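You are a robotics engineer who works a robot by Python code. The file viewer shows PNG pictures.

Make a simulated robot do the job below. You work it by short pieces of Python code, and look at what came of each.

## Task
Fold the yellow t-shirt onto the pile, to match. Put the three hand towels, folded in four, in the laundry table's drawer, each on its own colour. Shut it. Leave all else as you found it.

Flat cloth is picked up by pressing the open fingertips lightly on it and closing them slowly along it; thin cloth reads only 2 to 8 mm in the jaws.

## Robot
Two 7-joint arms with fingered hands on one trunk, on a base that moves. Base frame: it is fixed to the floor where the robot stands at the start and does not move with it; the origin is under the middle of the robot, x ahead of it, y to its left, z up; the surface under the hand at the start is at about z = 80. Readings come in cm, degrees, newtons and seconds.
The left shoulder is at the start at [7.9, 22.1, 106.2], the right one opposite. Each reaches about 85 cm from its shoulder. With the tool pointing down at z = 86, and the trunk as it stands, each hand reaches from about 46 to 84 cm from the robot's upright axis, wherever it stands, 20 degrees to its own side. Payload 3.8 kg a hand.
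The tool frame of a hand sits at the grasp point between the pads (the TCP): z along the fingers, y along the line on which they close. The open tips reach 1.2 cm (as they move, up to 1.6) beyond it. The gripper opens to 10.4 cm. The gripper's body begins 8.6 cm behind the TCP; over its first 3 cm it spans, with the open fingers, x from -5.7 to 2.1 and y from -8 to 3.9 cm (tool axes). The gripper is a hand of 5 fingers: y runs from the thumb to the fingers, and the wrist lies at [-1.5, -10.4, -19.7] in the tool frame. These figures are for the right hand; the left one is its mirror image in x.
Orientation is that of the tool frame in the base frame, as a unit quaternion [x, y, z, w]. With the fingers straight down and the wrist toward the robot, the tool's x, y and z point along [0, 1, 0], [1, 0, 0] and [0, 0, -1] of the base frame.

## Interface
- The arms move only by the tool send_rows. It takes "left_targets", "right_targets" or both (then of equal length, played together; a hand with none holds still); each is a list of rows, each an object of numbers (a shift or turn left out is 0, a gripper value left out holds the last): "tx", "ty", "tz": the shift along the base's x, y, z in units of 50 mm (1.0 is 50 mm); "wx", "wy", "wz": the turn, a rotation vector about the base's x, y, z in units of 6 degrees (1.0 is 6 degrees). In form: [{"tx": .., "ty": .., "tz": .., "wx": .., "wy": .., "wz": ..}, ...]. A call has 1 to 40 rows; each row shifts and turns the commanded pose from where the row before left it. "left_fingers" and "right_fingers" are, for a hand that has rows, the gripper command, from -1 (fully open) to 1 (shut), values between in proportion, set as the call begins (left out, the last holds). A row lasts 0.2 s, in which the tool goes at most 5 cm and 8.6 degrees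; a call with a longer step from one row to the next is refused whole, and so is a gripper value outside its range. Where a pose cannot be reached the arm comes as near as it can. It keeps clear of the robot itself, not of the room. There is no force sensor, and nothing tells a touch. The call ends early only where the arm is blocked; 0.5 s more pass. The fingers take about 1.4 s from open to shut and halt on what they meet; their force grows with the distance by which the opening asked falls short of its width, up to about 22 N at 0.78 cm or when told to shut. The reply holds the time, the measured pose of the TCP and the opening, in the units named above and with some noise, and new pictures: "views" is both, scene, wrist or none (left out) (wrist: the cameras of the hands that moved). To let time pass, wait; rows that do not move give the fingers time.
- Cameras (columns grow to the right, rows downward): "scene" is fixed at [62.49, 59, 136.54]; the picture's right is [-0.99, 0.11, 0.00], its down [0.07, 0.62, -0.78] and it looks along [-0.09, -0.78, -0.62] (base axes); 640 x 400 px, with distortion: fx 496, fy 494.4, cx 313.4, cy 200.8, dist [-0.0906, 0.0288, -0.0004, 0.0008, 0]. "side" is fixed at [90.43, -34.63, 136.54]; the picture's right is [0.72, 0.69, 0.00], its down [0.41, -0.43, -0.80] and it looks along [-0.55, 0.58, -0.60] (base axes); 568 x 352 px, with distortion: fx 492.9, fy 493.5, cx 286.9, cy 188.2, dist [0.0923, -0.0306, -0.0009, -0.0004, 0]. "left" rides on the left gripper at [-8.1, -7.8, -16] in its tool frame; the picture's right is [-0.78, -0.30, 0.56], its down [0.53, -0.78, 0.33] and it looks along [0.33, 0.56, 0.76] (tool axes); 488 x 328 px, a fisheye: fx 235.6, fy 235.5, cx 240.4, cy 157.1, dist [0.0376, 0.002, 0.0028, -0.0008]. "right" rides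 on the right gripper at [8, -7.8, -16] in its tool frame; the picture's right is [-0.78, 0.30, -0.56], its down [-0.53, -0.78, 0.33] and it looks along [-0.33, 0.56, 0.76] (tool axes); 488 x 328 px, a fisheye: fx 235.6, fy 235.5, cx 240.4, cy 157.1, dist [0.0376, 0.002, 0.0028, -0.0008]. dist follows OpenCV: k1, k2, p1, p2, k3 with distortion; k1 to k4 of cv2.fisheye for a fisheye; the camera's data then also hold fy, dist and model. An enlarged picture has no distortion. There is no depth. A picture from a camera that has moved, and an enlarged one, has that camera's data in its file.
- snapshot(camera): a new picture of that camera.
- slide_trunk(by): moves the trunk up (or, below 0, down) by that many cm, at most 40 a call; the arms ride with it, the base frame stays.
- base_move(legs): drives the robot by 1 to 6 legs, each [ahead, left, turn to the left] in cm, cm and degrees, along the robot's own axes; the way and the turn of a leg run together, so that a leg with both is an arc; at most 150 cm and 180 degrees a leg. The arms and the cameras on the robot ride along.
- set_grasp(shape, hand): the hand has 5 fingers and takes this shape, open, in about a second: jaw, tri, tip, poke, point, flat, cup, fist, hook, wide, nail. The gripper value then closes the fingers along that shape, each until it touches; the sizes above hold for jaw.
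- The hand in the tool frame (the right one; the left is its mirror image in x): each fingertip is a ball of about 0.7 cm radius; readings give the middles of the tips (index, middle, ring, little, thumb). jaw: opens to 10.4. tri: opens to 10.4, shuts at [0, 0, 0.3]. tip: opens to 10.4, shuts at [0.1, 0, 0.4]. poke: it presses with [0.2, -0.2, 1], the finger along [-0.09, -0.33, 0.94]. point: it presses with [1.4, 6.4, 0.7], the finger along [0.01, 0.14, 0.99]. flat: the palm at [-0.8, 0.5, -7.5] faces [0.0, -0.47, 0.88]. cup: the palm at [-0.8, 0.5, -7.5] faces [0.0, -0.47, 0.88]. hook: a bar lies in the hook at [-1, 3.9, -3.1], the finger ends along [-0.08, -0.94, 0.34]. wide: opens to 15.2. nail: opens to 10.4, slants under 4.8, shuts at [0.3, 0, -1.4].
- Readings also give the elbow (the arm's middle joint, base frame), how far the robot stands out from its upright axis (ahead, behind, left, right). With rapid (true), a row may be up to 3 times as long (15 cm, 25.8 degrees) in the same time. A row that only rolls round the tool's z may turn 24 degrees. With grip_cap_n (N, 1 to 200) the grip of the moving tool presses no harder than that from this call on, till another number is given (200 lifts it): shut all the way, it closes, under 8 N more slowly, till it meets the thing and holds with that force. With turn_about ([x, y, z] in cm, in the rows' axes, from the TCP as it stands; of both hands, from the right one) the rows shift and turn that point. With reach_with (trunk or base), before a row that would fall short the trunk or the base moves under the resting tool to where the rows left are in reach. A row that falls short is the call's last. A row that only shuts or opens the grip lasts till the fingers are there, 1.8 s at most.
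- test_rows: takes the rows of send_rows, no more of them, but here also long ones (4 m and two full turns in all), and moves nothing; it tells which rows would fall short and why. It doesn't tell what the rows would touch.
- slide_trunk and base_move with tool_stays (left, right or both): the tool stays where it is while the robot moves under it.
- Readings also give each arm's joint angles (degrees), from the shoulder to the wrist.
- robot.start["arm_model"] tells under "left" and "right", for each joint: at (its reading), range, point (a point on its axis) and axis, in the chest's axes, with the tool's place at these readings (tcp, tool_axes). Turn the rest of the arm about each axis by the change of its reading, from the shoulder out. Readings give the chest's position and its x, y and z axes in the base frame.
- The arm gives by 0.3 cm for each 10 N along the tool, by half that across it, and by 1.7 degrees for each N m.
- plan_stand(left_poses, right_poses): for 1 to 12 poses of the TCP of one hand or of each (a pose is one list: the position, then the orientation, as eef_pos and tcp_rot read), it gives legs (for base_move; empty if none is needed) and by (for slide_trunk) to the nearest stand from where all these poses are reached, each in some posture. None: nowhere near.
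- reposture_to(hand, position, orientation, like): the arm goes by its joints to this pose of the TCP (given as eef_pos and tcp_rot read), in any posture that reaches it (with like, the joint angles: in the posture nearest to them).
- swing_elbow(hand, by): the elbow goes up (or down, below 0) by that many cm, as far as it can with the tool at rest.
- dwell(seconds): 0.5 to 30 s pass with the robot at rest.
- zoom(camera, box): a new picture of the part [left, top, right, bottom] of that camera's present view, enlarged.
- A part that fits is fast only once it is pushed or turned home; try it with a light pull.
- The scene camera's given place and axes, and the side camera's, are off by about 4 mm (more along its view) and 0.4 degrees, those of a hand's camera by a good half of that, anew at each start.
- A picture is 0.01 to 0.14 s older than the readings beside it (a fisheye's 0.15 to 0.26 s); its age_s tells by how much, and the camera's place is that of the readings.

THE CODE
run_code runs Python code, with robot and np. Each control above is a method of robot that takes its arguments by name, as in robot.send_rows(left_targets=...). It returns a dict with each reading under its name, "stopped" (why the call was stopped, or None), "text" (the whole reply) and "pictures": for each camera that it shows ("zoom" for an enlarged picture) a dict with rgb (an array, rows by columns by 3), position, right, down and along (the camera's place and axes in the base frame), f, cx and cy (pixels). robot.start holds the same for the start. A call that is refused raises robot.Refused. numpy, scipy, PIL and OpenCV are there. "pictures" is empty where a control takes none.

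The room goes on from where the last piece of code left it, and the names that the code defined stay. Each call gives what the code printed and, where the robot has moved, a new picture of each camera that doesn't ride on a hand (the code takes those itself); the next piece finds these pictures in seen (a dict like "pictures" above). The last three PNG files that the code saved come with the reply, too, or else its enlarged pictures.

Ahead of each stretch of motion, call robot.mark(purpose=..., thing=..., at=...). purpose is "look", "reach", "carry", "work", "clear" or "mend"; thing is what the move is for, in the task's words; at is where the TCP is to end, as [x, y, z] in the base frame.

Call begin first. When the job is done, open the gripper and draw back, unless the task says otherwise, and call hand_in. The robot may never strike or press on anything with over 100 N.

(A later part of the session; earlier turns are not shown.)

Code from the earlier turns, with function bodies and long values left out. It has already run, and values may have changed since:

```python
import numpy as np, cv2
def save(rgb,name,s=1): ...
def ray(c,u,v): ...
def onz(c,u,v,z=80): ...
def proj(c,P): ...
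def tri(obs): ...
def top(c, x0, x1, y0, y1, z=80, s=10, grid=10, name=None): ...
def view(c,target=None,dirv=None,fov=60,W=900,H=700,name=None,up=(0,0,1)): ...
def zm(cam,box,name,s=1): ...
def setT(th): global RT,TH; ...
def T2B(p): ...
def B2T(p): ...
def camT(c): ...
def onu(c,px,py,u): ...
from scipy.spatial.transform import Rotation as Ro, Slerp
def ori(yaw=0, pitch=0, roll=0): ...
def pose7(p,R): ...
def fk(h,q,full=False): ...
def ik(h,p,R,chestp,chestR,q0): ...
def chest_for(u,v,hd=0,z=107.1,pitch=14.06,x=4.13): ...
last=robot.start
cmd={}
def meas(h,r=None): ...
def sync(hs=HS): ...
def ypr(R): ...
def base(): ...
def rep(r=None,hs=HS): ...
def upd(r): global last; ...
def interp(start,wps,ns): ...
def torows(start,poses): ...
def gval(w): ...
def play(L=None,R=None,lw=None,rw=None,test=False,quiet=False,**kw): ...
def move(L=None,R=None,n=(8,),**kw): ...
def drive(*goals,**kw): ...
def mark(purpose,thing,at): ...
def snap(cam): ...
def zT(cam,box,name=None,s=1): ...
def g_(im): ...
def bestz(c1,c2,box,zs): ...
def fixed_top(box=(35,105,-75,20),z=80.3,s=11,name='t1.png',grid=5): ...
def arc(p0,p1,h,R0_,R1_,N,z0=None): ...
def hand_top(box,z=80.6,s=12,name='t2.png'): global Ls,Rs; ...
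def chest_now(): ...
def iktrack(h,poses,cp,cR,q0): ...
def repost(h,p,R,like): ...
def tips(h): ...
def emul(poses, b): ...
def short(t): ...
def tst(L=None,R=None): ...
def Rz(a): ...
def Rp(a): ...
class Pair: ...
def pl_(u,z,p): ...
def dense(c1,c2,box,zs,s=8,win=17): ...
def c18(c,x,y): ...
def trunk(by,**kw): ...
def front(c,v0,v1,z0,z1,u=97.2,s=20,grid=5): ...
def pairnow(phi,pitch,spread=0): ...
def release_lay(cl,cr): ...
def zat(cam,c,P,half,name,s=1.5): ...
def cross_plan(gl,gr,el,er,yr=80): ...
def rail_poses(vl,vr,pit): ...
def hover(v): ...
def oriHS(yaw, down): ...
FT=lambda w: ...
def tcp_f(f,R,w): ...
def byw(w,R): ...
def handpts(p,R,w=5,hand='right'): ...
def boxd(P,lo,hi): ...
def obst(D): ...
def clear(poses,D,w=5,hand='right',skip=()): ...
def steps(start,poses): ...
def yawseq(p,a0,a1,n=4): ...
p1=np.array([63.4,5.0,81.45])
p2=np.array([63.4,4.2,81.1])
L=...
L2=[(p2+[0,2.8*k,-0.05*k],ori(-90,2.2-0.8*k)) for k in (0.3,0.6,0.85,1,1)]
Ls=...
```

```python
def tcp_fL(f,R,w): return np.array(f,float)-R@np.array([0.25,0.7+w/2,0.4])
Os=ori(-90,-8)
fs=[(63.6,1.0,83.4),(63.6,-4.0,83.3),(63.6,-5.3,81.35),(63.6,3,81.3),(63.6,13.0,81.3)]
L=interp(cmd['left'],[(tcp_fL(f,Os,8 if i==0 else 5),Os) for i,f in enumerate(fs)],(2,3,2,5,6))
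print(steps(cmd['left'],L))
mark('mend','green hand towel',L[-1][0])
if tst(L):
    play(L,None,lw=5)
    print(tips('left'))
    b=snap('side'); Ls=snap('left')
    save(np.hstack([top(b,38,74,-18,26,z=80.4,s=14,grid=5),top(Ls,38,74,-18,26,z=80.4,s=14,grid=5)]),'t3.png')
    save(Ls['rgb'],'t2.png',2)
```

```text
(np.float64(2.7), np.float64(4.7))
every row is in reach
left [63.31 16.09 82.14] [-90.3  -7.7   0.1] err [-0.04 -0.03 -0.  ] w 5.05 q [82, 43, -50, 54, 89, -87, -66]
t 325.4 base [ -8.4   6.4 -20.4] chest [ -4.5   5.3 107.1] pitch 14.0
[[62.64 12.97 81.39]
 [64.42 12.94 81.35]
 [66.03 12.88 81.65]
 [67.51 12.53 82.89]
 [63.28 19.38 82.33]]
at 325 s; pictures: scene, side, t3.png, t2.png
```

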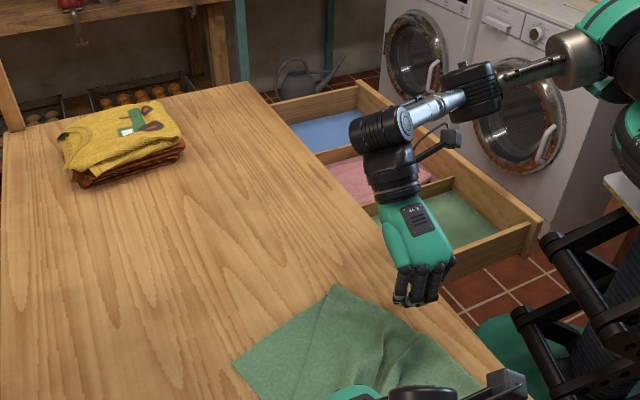

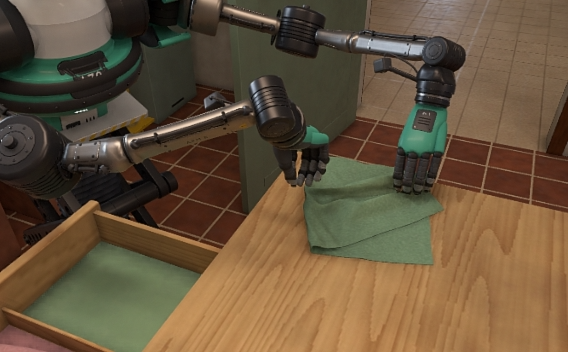

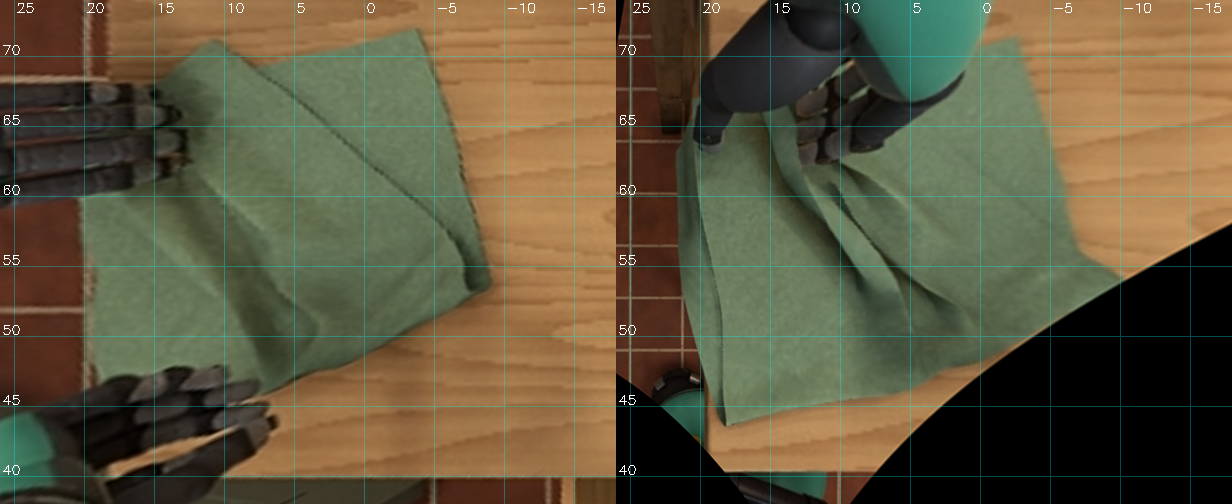

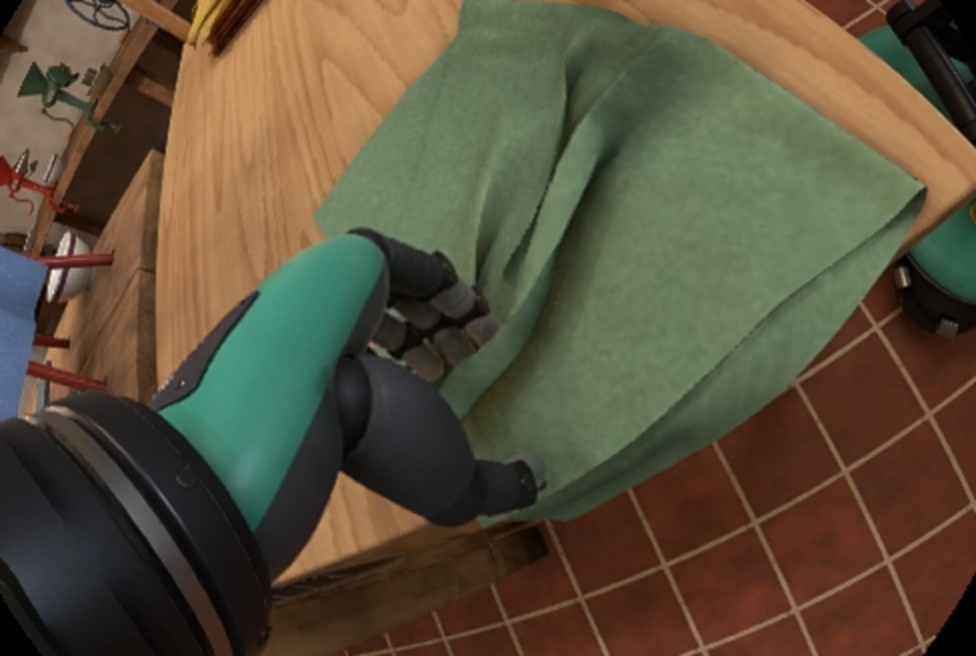

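```python
zl=zat('left',Ls,[59,19.5,79.5],100,'t2.png',2)
Rs=snap('right'); save(Rs['rgb'],'t1.png',2)
zd=zT('side',[290,140,450,240],'t3.png',1.6)
print(Ls['position'],Rs['position'])
```

```text
[55.29443728 21.66473183 98.88      ] [ 37.92371193  -7.05621524 101.88      ]
at 325 s; pictures: t2.png, t1.png, t3.png
```

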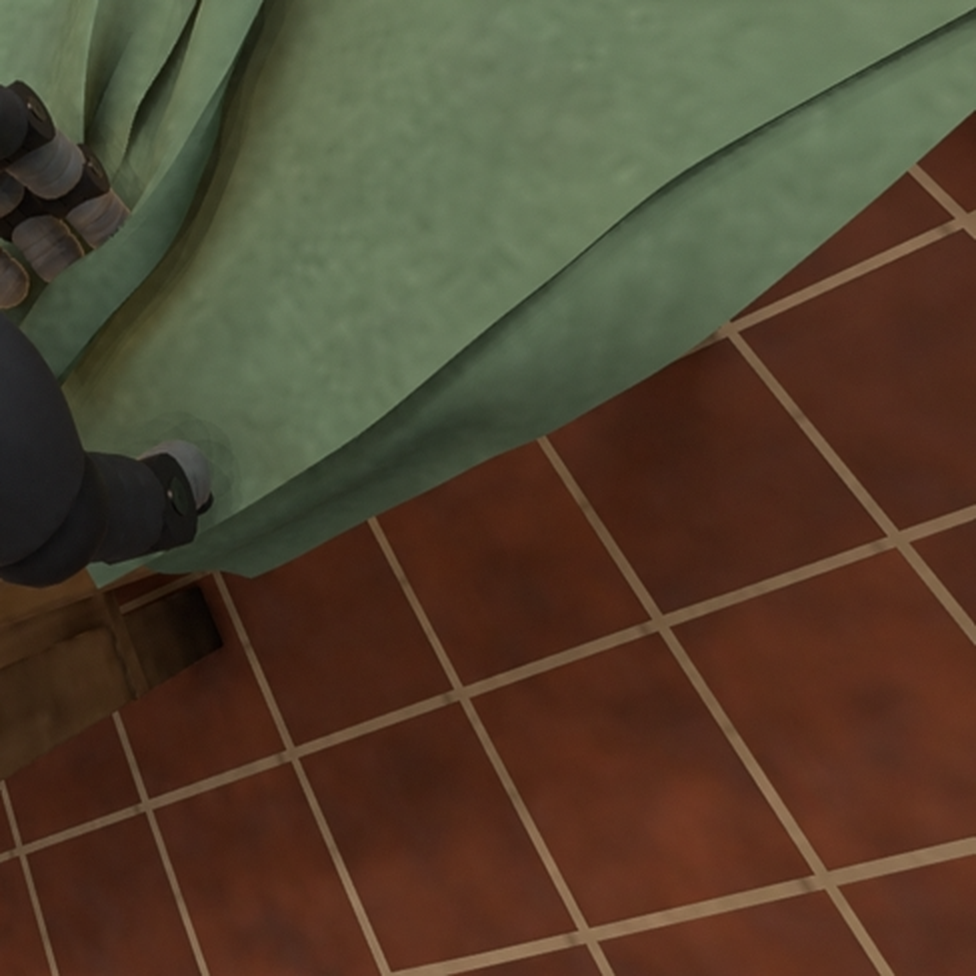

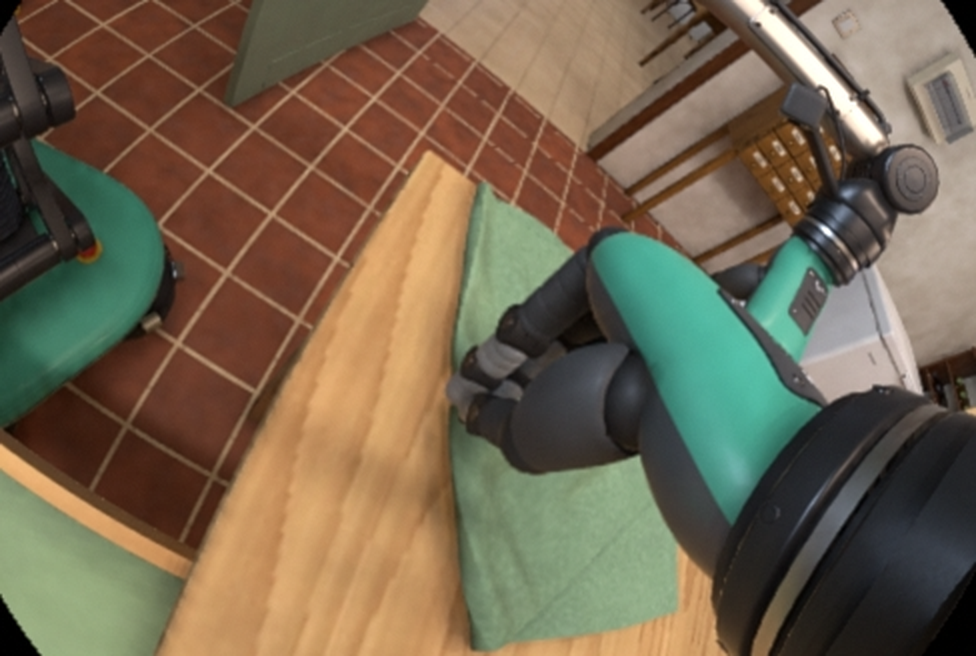

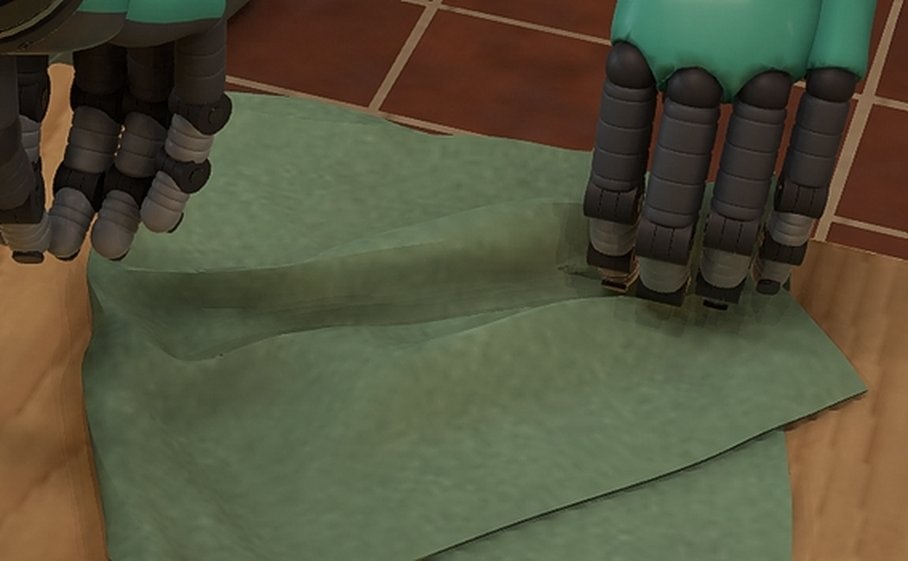

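```python
fs=[(63.6,13.0,80.85),(63.6,8.7,80.85),(63.6,8.7,84.5)]
L=interp(cmd['left'],[(tcp_fL(f,Os,5),Os) for f in fs[:2]],(1,4))
L+=interp(L[-1],[(tcp_fL((63.6,8.4,85.0),Os,5),Os)],(3,))
if tst(L):
    play(L,None,lw=5)
    b=snap('side'); Ls=snap('left')
    save(np.hstack([top(b,38,74,-18,26,z=80.4,s=14,grid=5),top(Ls,38,74,-18,26,z=80.4,s=14,grid=5)]),'t3.png')
    save(Ls['rgb'],'t2.png',2)
```

```text
every row is in reach
left [63.33 11.65 85.83] [-90.1  -7.8   0.2] err [-0.02  0.14 -0.01] w 5.07 q [86, 38, -50, 53, 87, -89, -60]
t 327.5 base [ -8.4   6.4 -20.4] chest [ -4.5   5.3 107.1] pitch 14.1
at 327 s; pictures: scene, side, t3.png, t2.png
```

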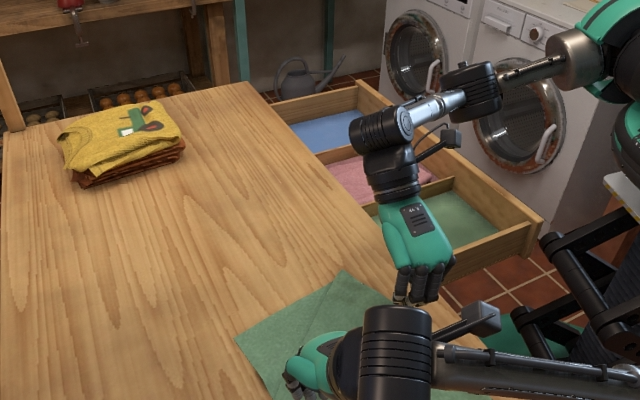

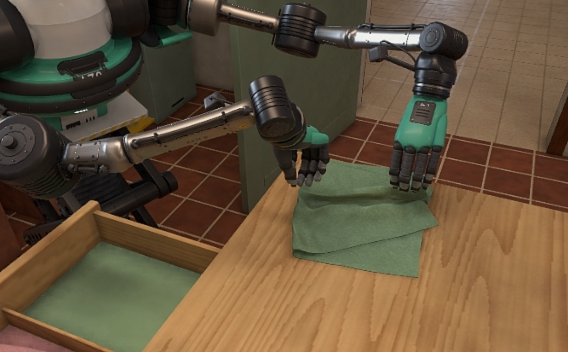

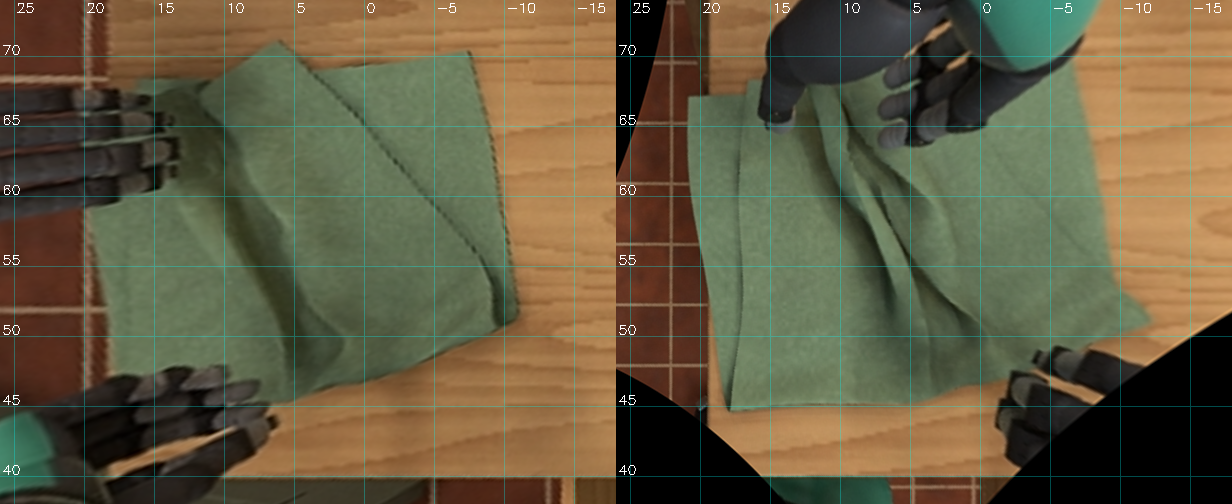

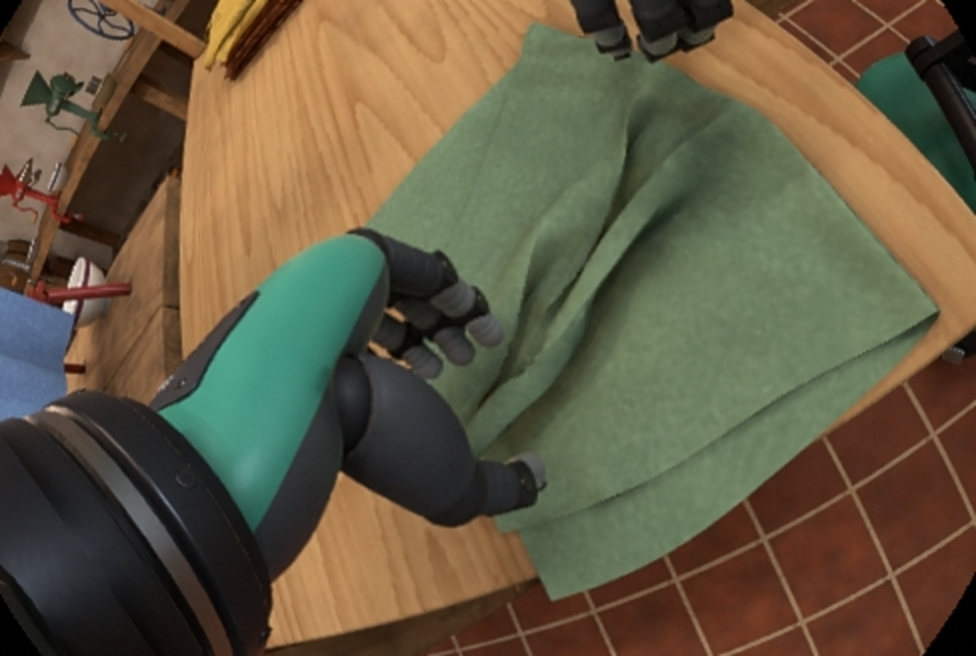

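```python
qL=last['left_joint angles']; qR=last['right_joint angles']
def tilt(R,a): return Ro.from_euler('y',-a,degrees=True).as_matrix()@R   # fingers forward (+u) by a
for bb in ((0,19,-10),(3,19,-10),(5,18,-15)):
    Lp=[((63.8,16.5,81.5),ori(-90,0)),((63.8,20.7,79.4),ori(-90,41)),((63.8,19.8,81),ori(-90,46)),((63.8,14,95),ori(-90,35)),((63.8,6,109),ori(-90,25))]
    Rp_=[((46.8,16.5,81.5),ori(90,0)),((46.8,20.7,79.4),ori(90,-41)),((46.8,19.8,81),ori(90,-46)),((46.8,14,95),ori(90,-10)),((46.8,6,109),ori(90,20))]
    cp,cR=chest_for(*bb)
    print(bb); print(' L',iktrack('left',Lp,cp,cR,qL)[1:]); print(' R',iktrack('right',Rp_,cp,cR,qR)[1:])
    Le=emul([(np.array(p),R) for p,R in Lp],bb); Re=emul([(np.array(p),R) for p,R in Rp_],bb)
    tst(interp(cmd['left'],Le,(7,5,2,5,5)),interp(cmd['right'],Re,(7,5,2,5,5)))
```

```text
(0, 19, -10)
 L [(0.0, [55, 28, -25, 59, 113, -76, -84]), (0.0, [55, 26, -23, 59, 116, -77, -85]), (0.0, [71, 26, -30, 71, 105, -74, -57]), (0.0, [99, 12, -38, 53, 96, -80, -43])]
 R [(0.0, [88, -6, -80, 72, 70, -99, -24]), (0.0, [91, -8, -81, 70, 70, -104, -24]), (0.0, [87, 16, -52, 94, 87, -99, -28]), (0.0, [84, 24, -27, 90, 108, -99, -33])]
every row is in reach
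(3, 19, -10)
 L [(0.0, [48, 31, -23, 71, 114, -73, -80]), (0.0, [48, 29, -21, 71, 116, -73, -81]), (0.0, [66, 29, -29, 81, 104, -72, -52]), (0.0, [94, 15, -38, 65, 95, -79, -36])]
 R [(0.0, [87, -4, -80, 80, 70, -101, -19]), (0.0, [89, -5, -81, 79, 70, -105, -19]), (0.0, [84, 18, -51, 101, 87, -100, -23]), (0.0, [81, 26, -24, 97, 108, -99, -29])]
every row is in reach
(5, 18, -15)
 L [(0.0, [36, 40, -16, 82, 117, -70, -79]), (0.0, [36, 38, -14, 82, 120, -70, -80]), (0.0, [57, 40, -23, 93, 106, -69, -49]), (0.0, [89, 26, -34, 80, 96, -80, -29])]
 R [(0.0, [87, -11, -83, 78, 70, -100, -19]), (0.0, [90, -13, -83, 76, 71, -105, -19]), (0.0, [85, 11, -53, 100, 86, -100, -23]), (0.0, [81, 19, -26, 98, 106, -99, -28])]
every row is in reach
at 327 s; pictures: scene, side
```

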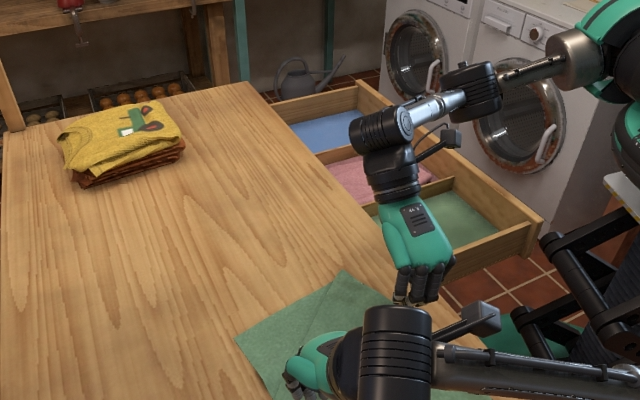

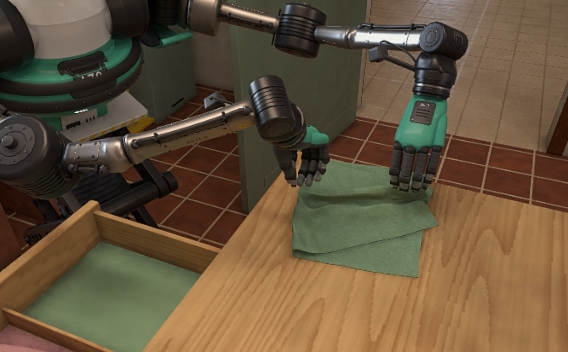

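```python
mark('reach','green hand towel',(46.8,16.5,81.3))
drive((-7,14,-16),(2,19,-10),tool_stays='both')
def tcp_t(t,R,w): return np.array(t,float)-R@np.array([0,-0.8-w/2,0.25])
OL1=ori(-90,-4); OR1=ori(90,4)
fl=(64.0,13.7,81.25); tr=(47.0,13.6,80.85)
L=interp(cmd['left'],[(tcp_fL(np.add(fl,[0,0,2.5]),OL1,5),OL1),(tcp_fL(fl,OL1,5),OL1)],(5,3))
R=interp(cmd['right'],[(tcp_t(np.add(tr,[0,0,2.5]),OR1,5),OR1),(tcp_t(tr,OR1,5),OR1)],(5,3))
print(steps(cmd['left'],L),steps(cmd['right'],R))
if tst(L,R):
    play(L,R,lw=5,rw=5)
    print(tips('left')[[0,1,4]],tips('right')[[0,1,4]])
    hand_top((38,74,-4,28),z=80.4,s=16)
```

```text
left [63.3  11.65 85.81] [-89.8  -8.    0.1] err [0. 0. 0.] w 5.07 q [86, 19, -58, 67, 82, -83, -38]
right [46.08  1.17 86.16] [90.   1.5 -0.3] err [0. 0. 0.] w 0.0 q [69, 47, -48, 107, 100, -85, -48]
t 332.1 base [ 2.3 19.2 -9.8] chest [  6.1  18.5 107.2] pitch 14.0
(np.float64(1.5), np.float64(0.8)) (np.float64(4.3), np.float64(0.5))
every row is in reach
left [63.7  16.68 81.89] [-90.   -4.2  -0.2] err [-0.05 -0.18  0.02] w 5.07 q [78, 28, -54, 72, 84, -80, -45]
right [47.08 17.02 81.52] [90.2  3.8  0.3] err [0.08 0.15 0.19] w 4.84 q [70, 26, -60, 101, 86, -75, -37]
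t 334.1 base [ 2.3 19.2 -9.8] chest [  6.1  18.5 107.2] pitch 14.0
[[63.04 13.52 81.33]
 [64.83 13.61 81.31]
 [63.64 19.98 81.88]] [[46.5  20.18 81.31]
 [48.15 20.24 81.33]
 [47.13 13.76 80.98]]
at 334 s; pictures: scene, side, t2.png
```

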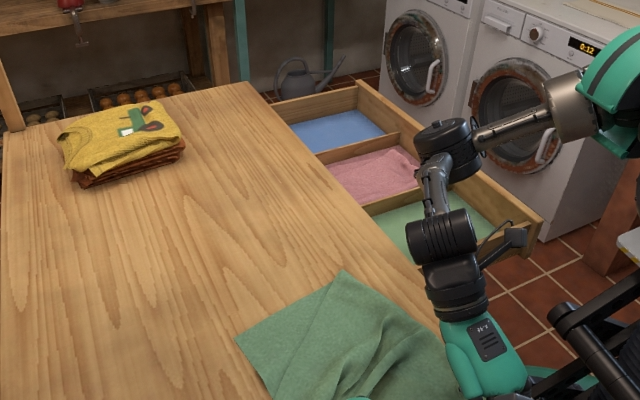

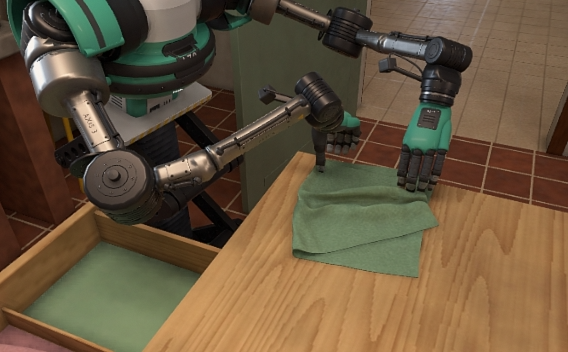

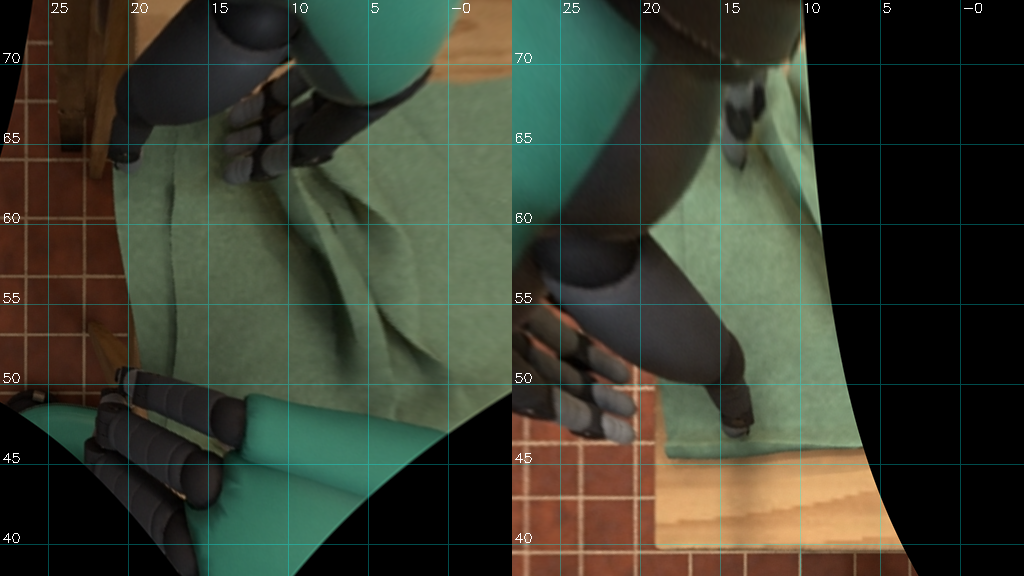

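```python
fs=[(64.0,13.7,81.1),(64.0,14.3,81.1),(64.0,15.2,81.1),(64.0,16.0,81.1)]
L=[(tcp_fL(f,OL1,5),OL1) for f in fs]
play(L,None,lw=5)
print(tips('left')[[0,1,4]])
hand_top((38,74,-4,28),z=80.4,s=16)
save(Ls['rgb'],'t1.png',2)
```

```text
left [63.63 19.16 81.66] [-90.   -4.2  -0.2] err [-0.12 -0.   -0.06] w 5.07 q [77, 31, -53, 75, 85, -81, -46]
t 335.5 base [ 2.3 19.2 -9.8] chest [  6.1  18.5 107.2] pitch 14.0
[[62.97 16.   81.1 ]
 [64.76 16.09 81.08]
 [63.58 22.46 81.65]]
at 336 s; pictures: scene, side, t2.png, t1.png
```

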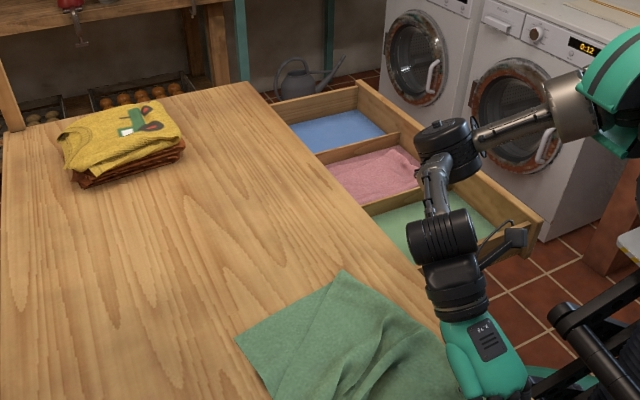

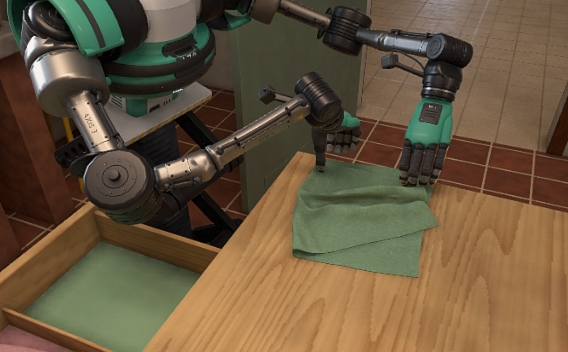

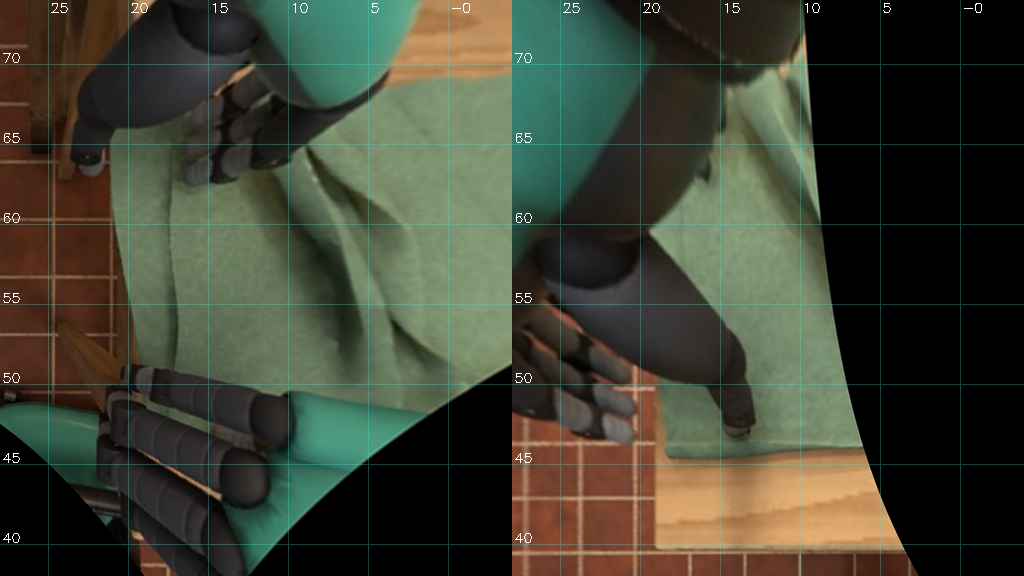

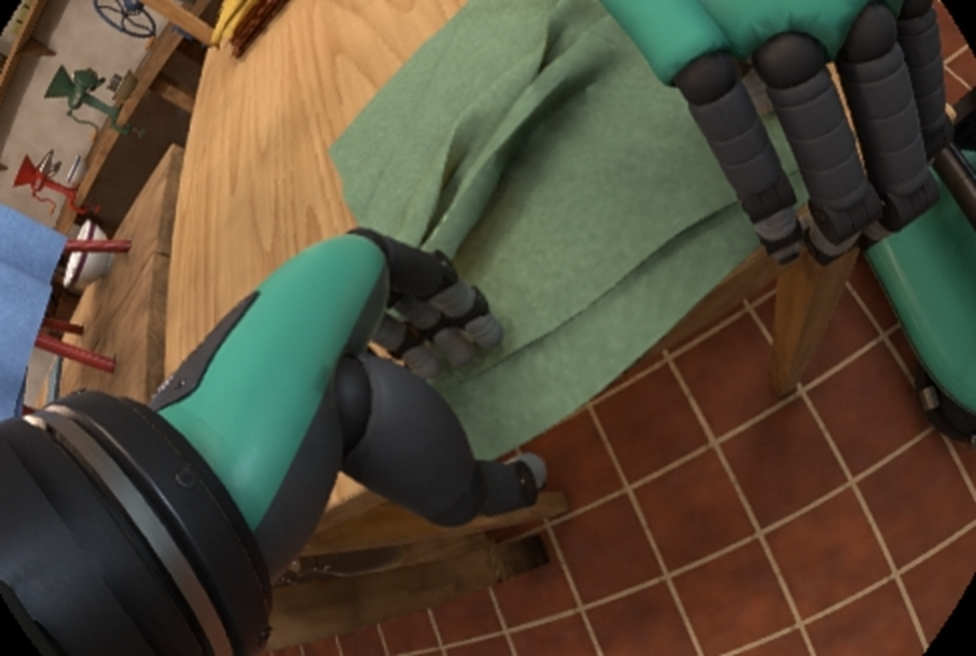

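```python
fs=[(64.0,14.8,81.25,-4),(64.0,13.6,81.2,0),(64.0,13.5,80.98,4),(64.0,14.2,80.98,9),(64.0,15.0,80.98,14),(64.0,15.7,80.98,18)]
L=[(tcp_fL(f[:3],ori(-90,f[3]),5),ori(-90,f[3])) for f in fs]
for p,R_ in L: print((p+R_@np.array([0,-3.3,0.27])).round(2),end=' ')
play(L,None,lw=5)
print(tips('left')[[0,1,4]])
hand_top((38,74,-4,28),z=80.4,s=16)
save(Ls['rgb'],'t1.png',2)
```

```text
[63.75 21.28 81.83] [63.75 20.1  81.33] [63.75 19.99 80.66] [63.75 20.64 80.09] [63.75 21.34 79.53] [63.75 21.92 79.1 ] left [63.68 18.68 80.4 ] [-90.   17.9   0.1] err [-0.07 -0.19  0.03] w 5.1 q [64, 35, -43, 76, 100, -70, -61]
t 337.2 base [ 2.3 19.2 -9.8] chest [  6.1  18.5 107.2] pitch 14.0
[[63.02 15.54 81.06]
 [64.81 15.61 81.02]
 [63.63 21.73 79.15]]
at 337 s; pictures: scene, side, t2.png, t1.png
```

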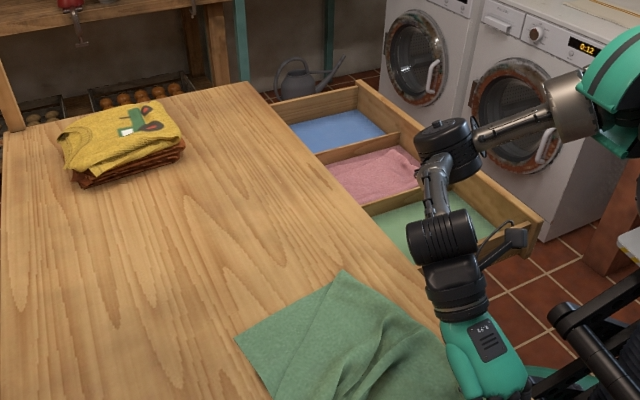

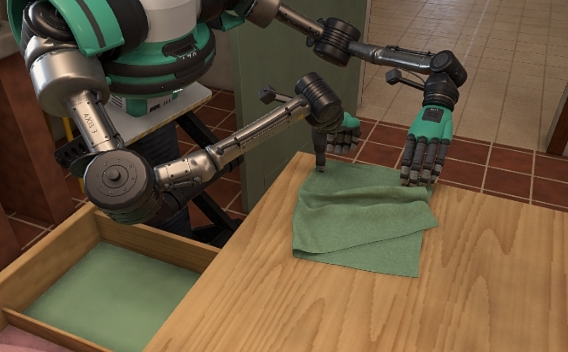

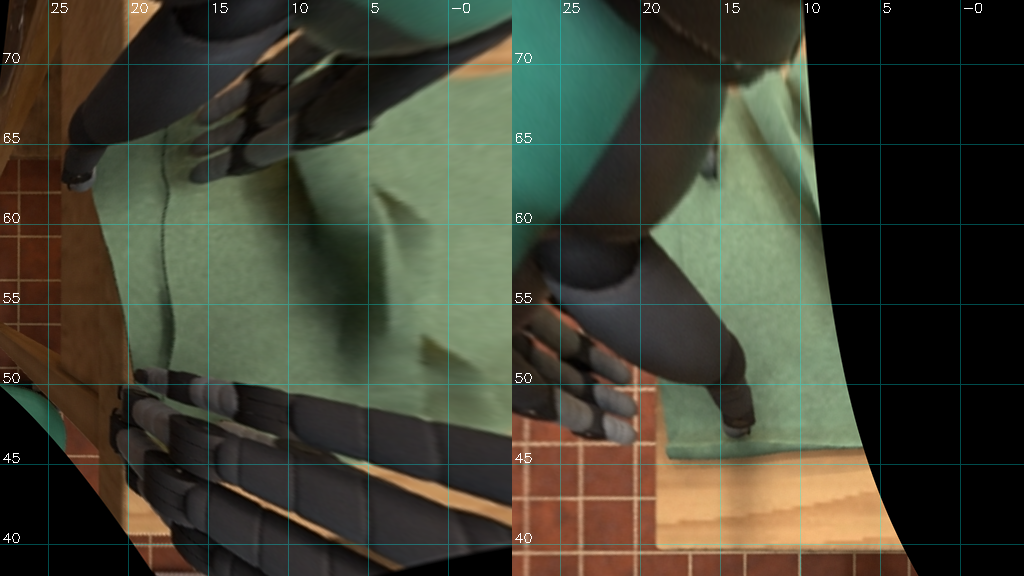

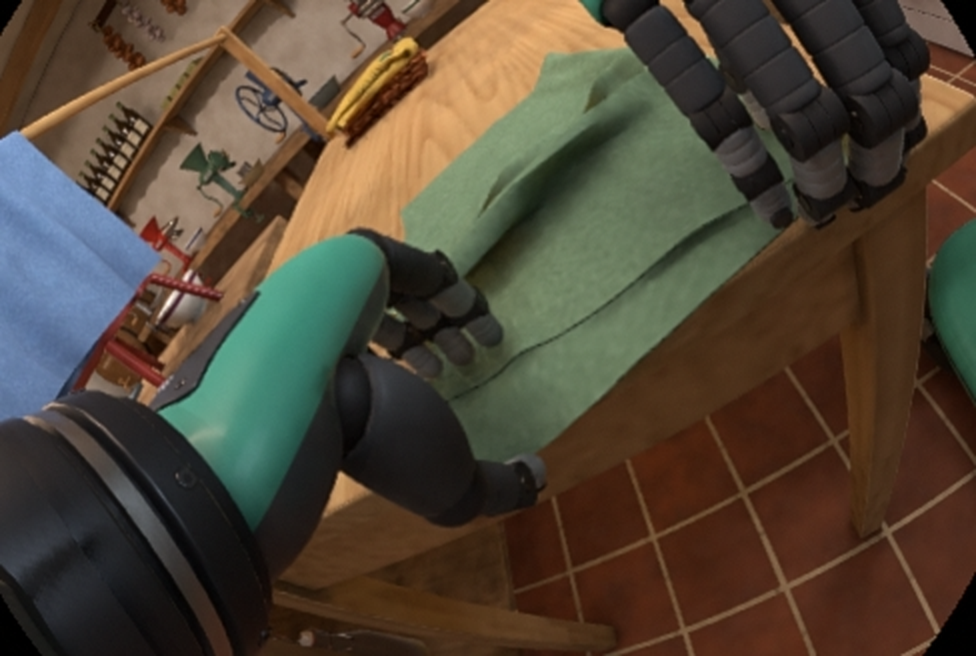

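```python
fs=[(64.0,14.7,81.35,21),(64.0,13.9,81.3,22),(64.0,13.9,80.86,22),(64.0,14.5,80.86,22),(64.0,15.3,80.86,23),(64.0,16.1,80.86,25)]
L=[(tcp_fL(f[:3],ori(-90,f[3]),5),ori(-90,f[3])) for f in fs]
ts=[(13.6,1),(13.6,-3),(13.6,-8),(14.2,-14),(14.9,-20),(15.6,-26)]
R=[(tcp_t((47.0,v,80.83),ori(90,p),5),ori(90,p)) for v,p in ts]
for p,R_ in L: print((p+R_@np.array([0,-3.3,0.27])).round(2),end=' ')
mark('reach','green hand towel',(46.9,19.8,81))
if tst(L,R):
    play(L,R,lw=5,rw=5)
    print(tips('left')[[0,1,4]],tips('right')[[0,1,4]])
    hand_top((38,74,-4,28),z=80.4,s=16)
    save(np.hstack([Ls['rgb'],Rs['rgb']]),'t1.png',1.6)
```

```text
[63.75 20.81 79.14] [63.75 19.98 78.99] [63.75 19.98 78.55] [63.75 20.58 78.55] [63.75 21.33 78.44] [63.75 22.05 78.23] every row is in reach
left [63.77 19.09 79.8 ] [-90.1  24.9  -0. ] err [ 0.02 -0.08 -0.07] w 5.09 q [60, 35, -38, 74, 105, -69, -67]
right [47.16 18.84 79.77] [ 90.  -26.2   0. ] err [0.16 0.16 0.16] w 4.96 q [83, 9, -74, 90, 73, -92, -23]
t 339.5 base [ 2.3 19.2 -9.8] chest [  6.1  18.5 107.2] pitch 14.0
[[63.11 16.06 80.84]
 [64.9  16.12 80.79]
 [63.73 21.97 78.19]] [[46.59 21.47 78.01]
 [48.24 21.52 78.  ]
 [47.18 15.75 80.88]]
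at 339 s; pictures: scene, side, t2.png, t1.png
```

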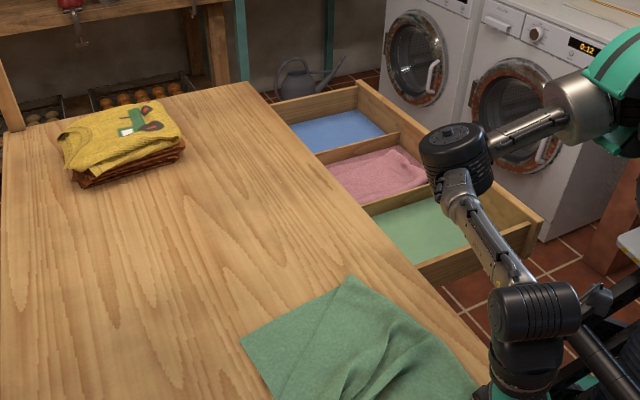

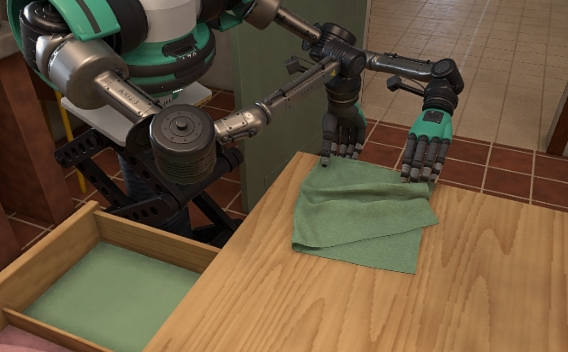

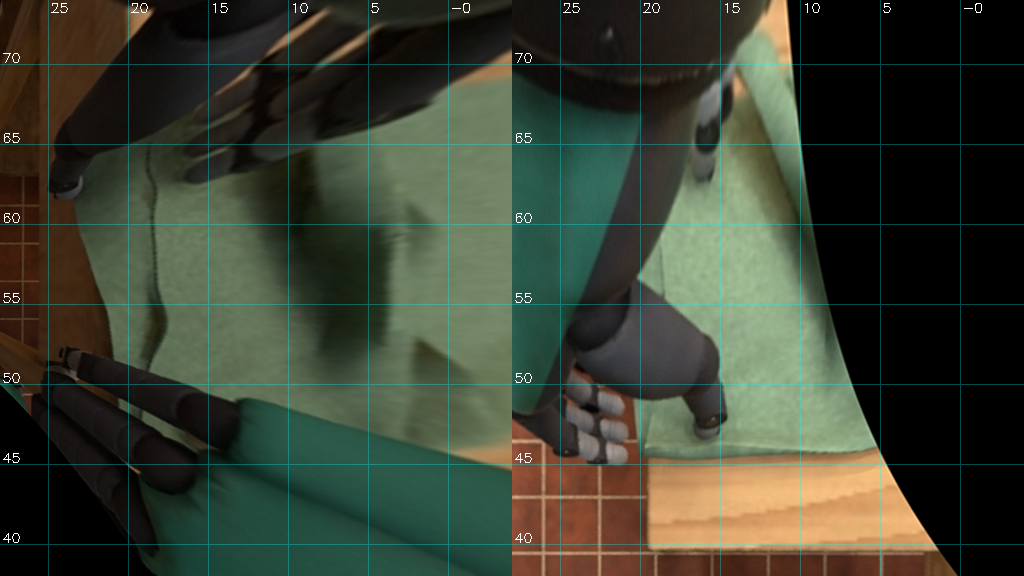

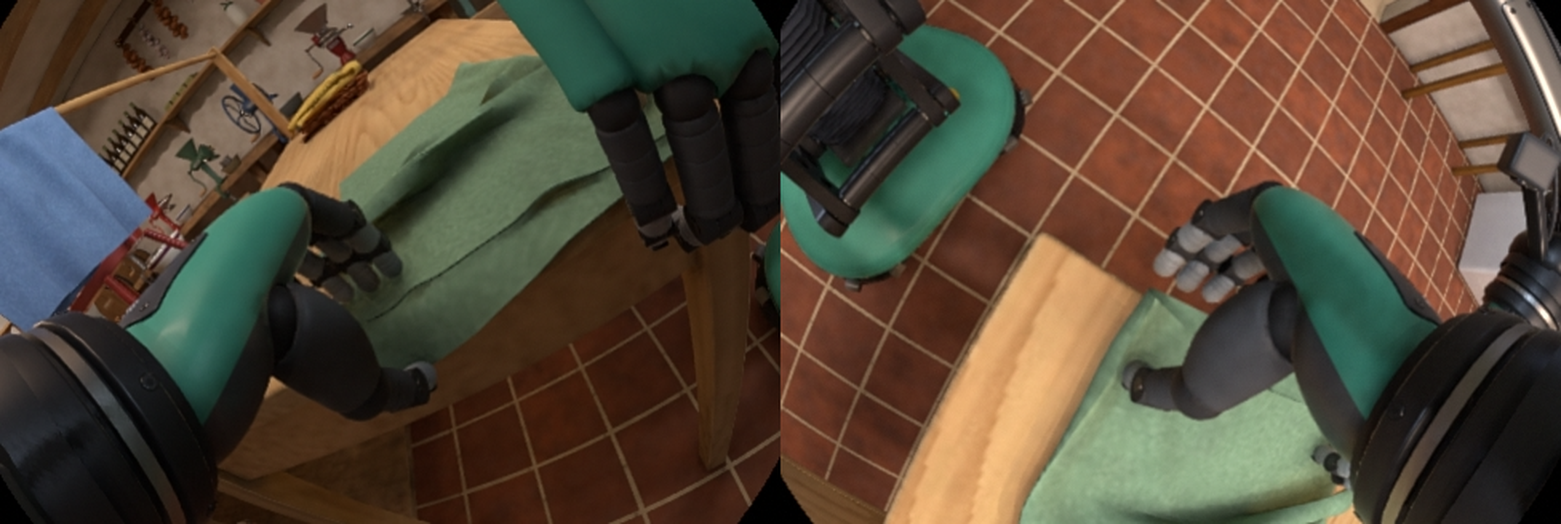

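```python
fs=[(64.0,16.1,80.62,31),(64.0,16.1,80.6,38),(64.0,16.3,80.6,44),(64.0,17.0,80.6,47),(64.0,17.7,80.6,50),(64.0,18.2,80.6,52)]
L=[(tcp_fL(f[:3],ori(-90,f[3]),5),ori(-90,f[3])) for f in fs]
ts=[(15.6,-29),(15.7,-32),(16.1,-35),(16.8,-38),(17.5,-40),(18.0,-41)]
R=[(tcp_t((47.0,v,80.62),ori(90,p),5),ori(90,p)) for v,p in ts]
for p,R_ in L: print((p+R_@np.array([0,-3.3,0.27])).round(2),end=' ')
if tst(L,R):
    play(L,R,lw=5,rw=5)
    print(tips('left')[[0,1,4]],tips('right')[[0,1,4]])
    Ls=snap('left'); Rs=snap('right')
    save(np.hstack([Ls['rgb'],Rs['rgb']]),'t1.png',1.6)
    zl=zat('left',Ls,[61,20,79.5],70,'t2.png',1.6); zr=zat('right',Rs,[47,20,79.5],60,'t3.png',1.6)
```

```text
[63.75 21.74 77.38] [63.75 21.3  76.7 ] [63.75 21.07 76.18] [63.75 21.53 75.93] [63.75 21.98 75.7 ] [63.75 22.3  75.56] every row is in reach
left [63.76 20.36 78.42] [-90.   52.2   0.3] err [ 0.01 -0.12  0.1 ] w 5.04 q [49, 27, -23, 60, 125, -76, -92]
right [46.95 20.72 78.79] [ 90.2 -41.4  -0. ] err [-0.05  0.07  0.15] w 5.1 q [90, -4, -85, 77, 74, -97, -20]
t 341.1 base [ 2.3 19.2 -9.8] chest [  6.   18.5 107.2] pitch 14.0
[[63.1  18.14 80.74]
 [64.89 18.18 80.67]
 [63.71 22.18 75.67]] [[46.37 22.8  76.4 ]
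 [48.02 22.85 76.38]
 [46.96 17.95 80.93]]
at 342 s; pictures: scene, side, t1.png, t2.png, t3.png
```

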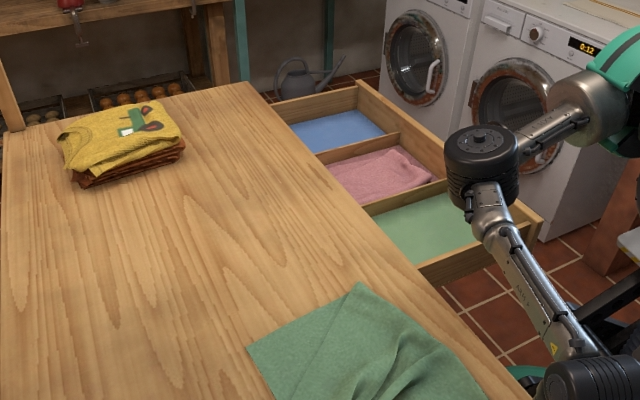

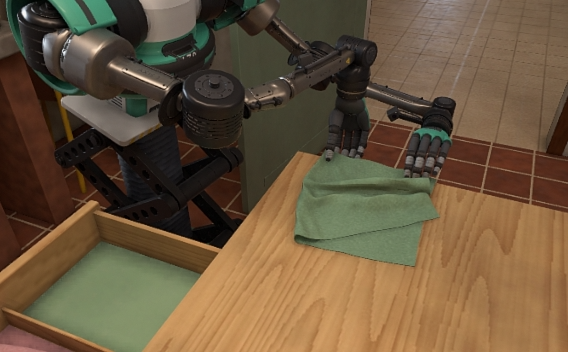

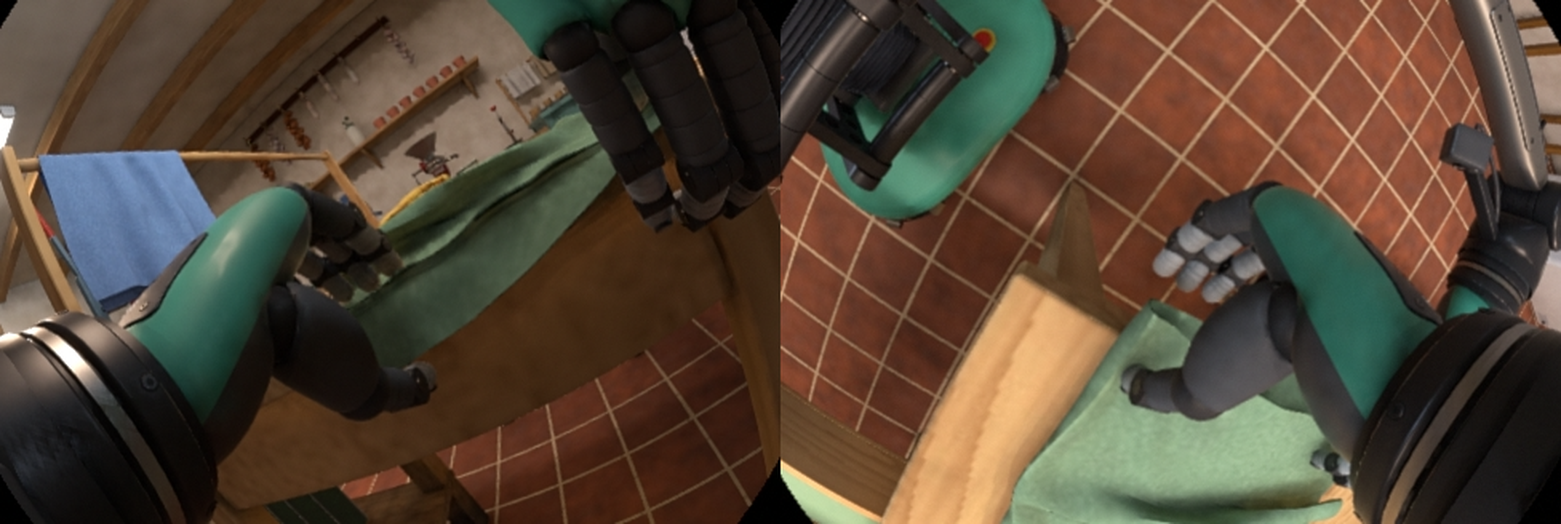

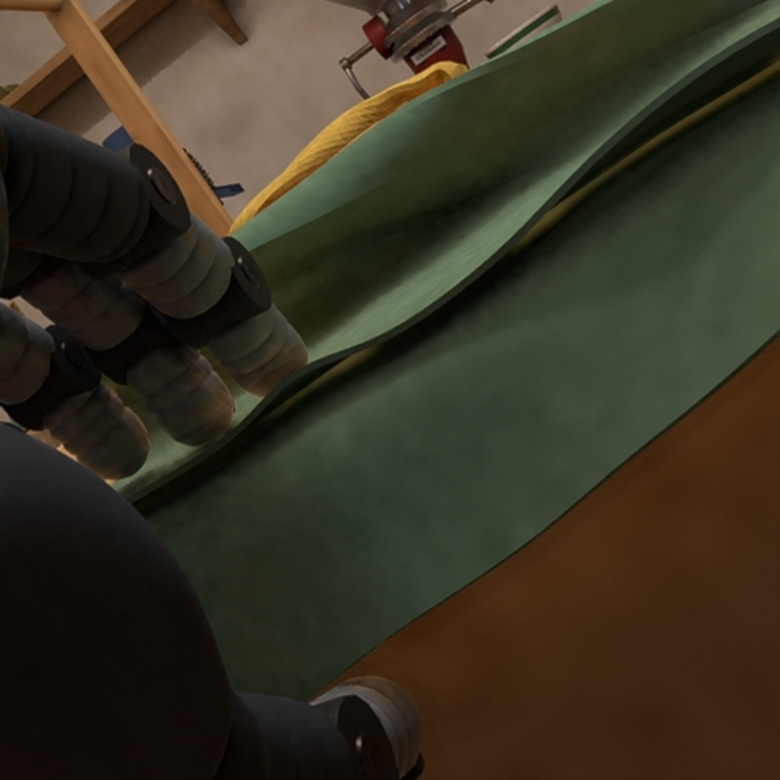

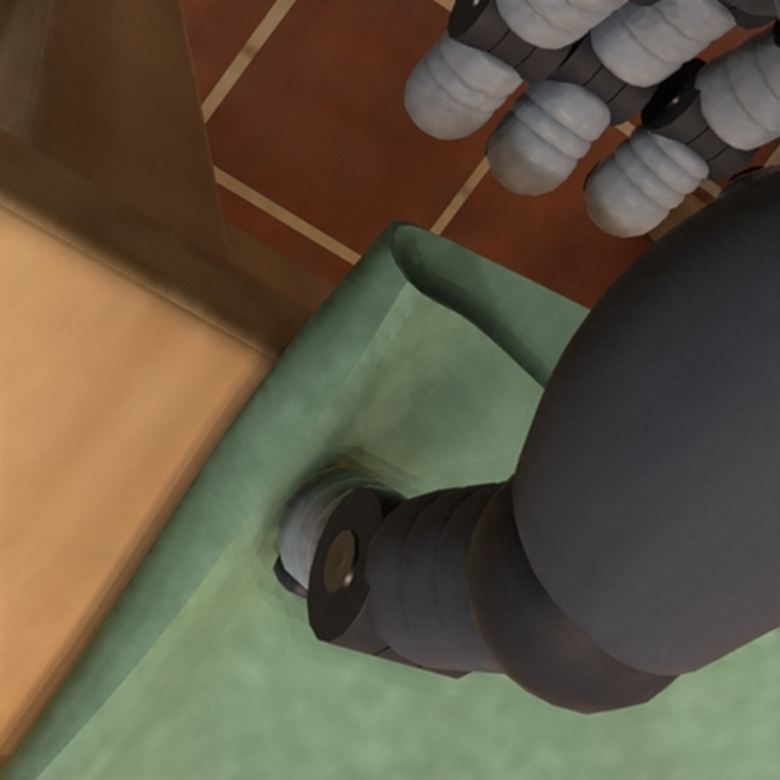

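```python
for px in ((330,686),(420,620),(540,535)):
    print([onv.round(2) for onv in [ (lambda P0,d,v: P0+d*(v-P0[1])/d[1])(zl['position'], onu(zl,px[0]/1.6,px[1]/1.6,63)-zl['position'], v) for v in (20.5,21.5,22.5)]])
for px in ((200,455),(290,378),(400,330)):
    print('top',[onv.round(2) for onv in [ (lambda P0,d,v: P0+d*(v-P0[1])/d[1])(zl['position'], onu(zl,px[0]/1.6,px[1]/1.6,63)-zl['position'], v) for v in (19.5,20.5)]])
print(proj(zl,tips('left')[[0,1,4]])*1.6, zl['position'])
fs=[(18.2,80.7,58),(18.2,80.7,64),(18.0,80.9,68),(17.3,81.2,67)]
LA=[(tcp_fL((64.0,v,z),ori(-90,p),5),ori(-90,p)) for v,z,p in fs]
for p,R_ in LA: print((p+R_@np.array([0,-3.3,0.27])).round(2),end=' ')
tst(LA)
```

```text
[array([64.37, 20.5 , 75.82]), array([63.87, 21.5 , 76.18]), array([63.36, 22.5 , 76.54])]
[array([62.45, 20.5 , 76.06]), array([62.06, 21.5 , 76.41]), array([61.66, 22.5 , 76.75])]
[array([60.11, 20.5 , 76.32]), array([59.85, 21.5 , 76.65]), array([59.59, 22.5 , 76.98])]
top [array([64.36, 19.5 , 79.96]), array([63.88, 20.5 , 80.07])]
top [array([62.26, 19.5 , 80.21]), array([61.9 , 20.5 , 80.31])]
top [array([60.31, 19.5 , 79.89]), array([60.05, 20.5 , 80.01])]
[[252.11975427 357.07765734]
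 [176.131607   413.22386524]
 [349.53418125 733.60800764]] [55.60591267 37.81200043 82.05      ]
[63.75 21.75 75.26] [63.75 21.17 74.91] [63.75 20.56 74.92] [63.75 19.96 75.27] every row is in reach
at 342 s; pictures: scene, side
```

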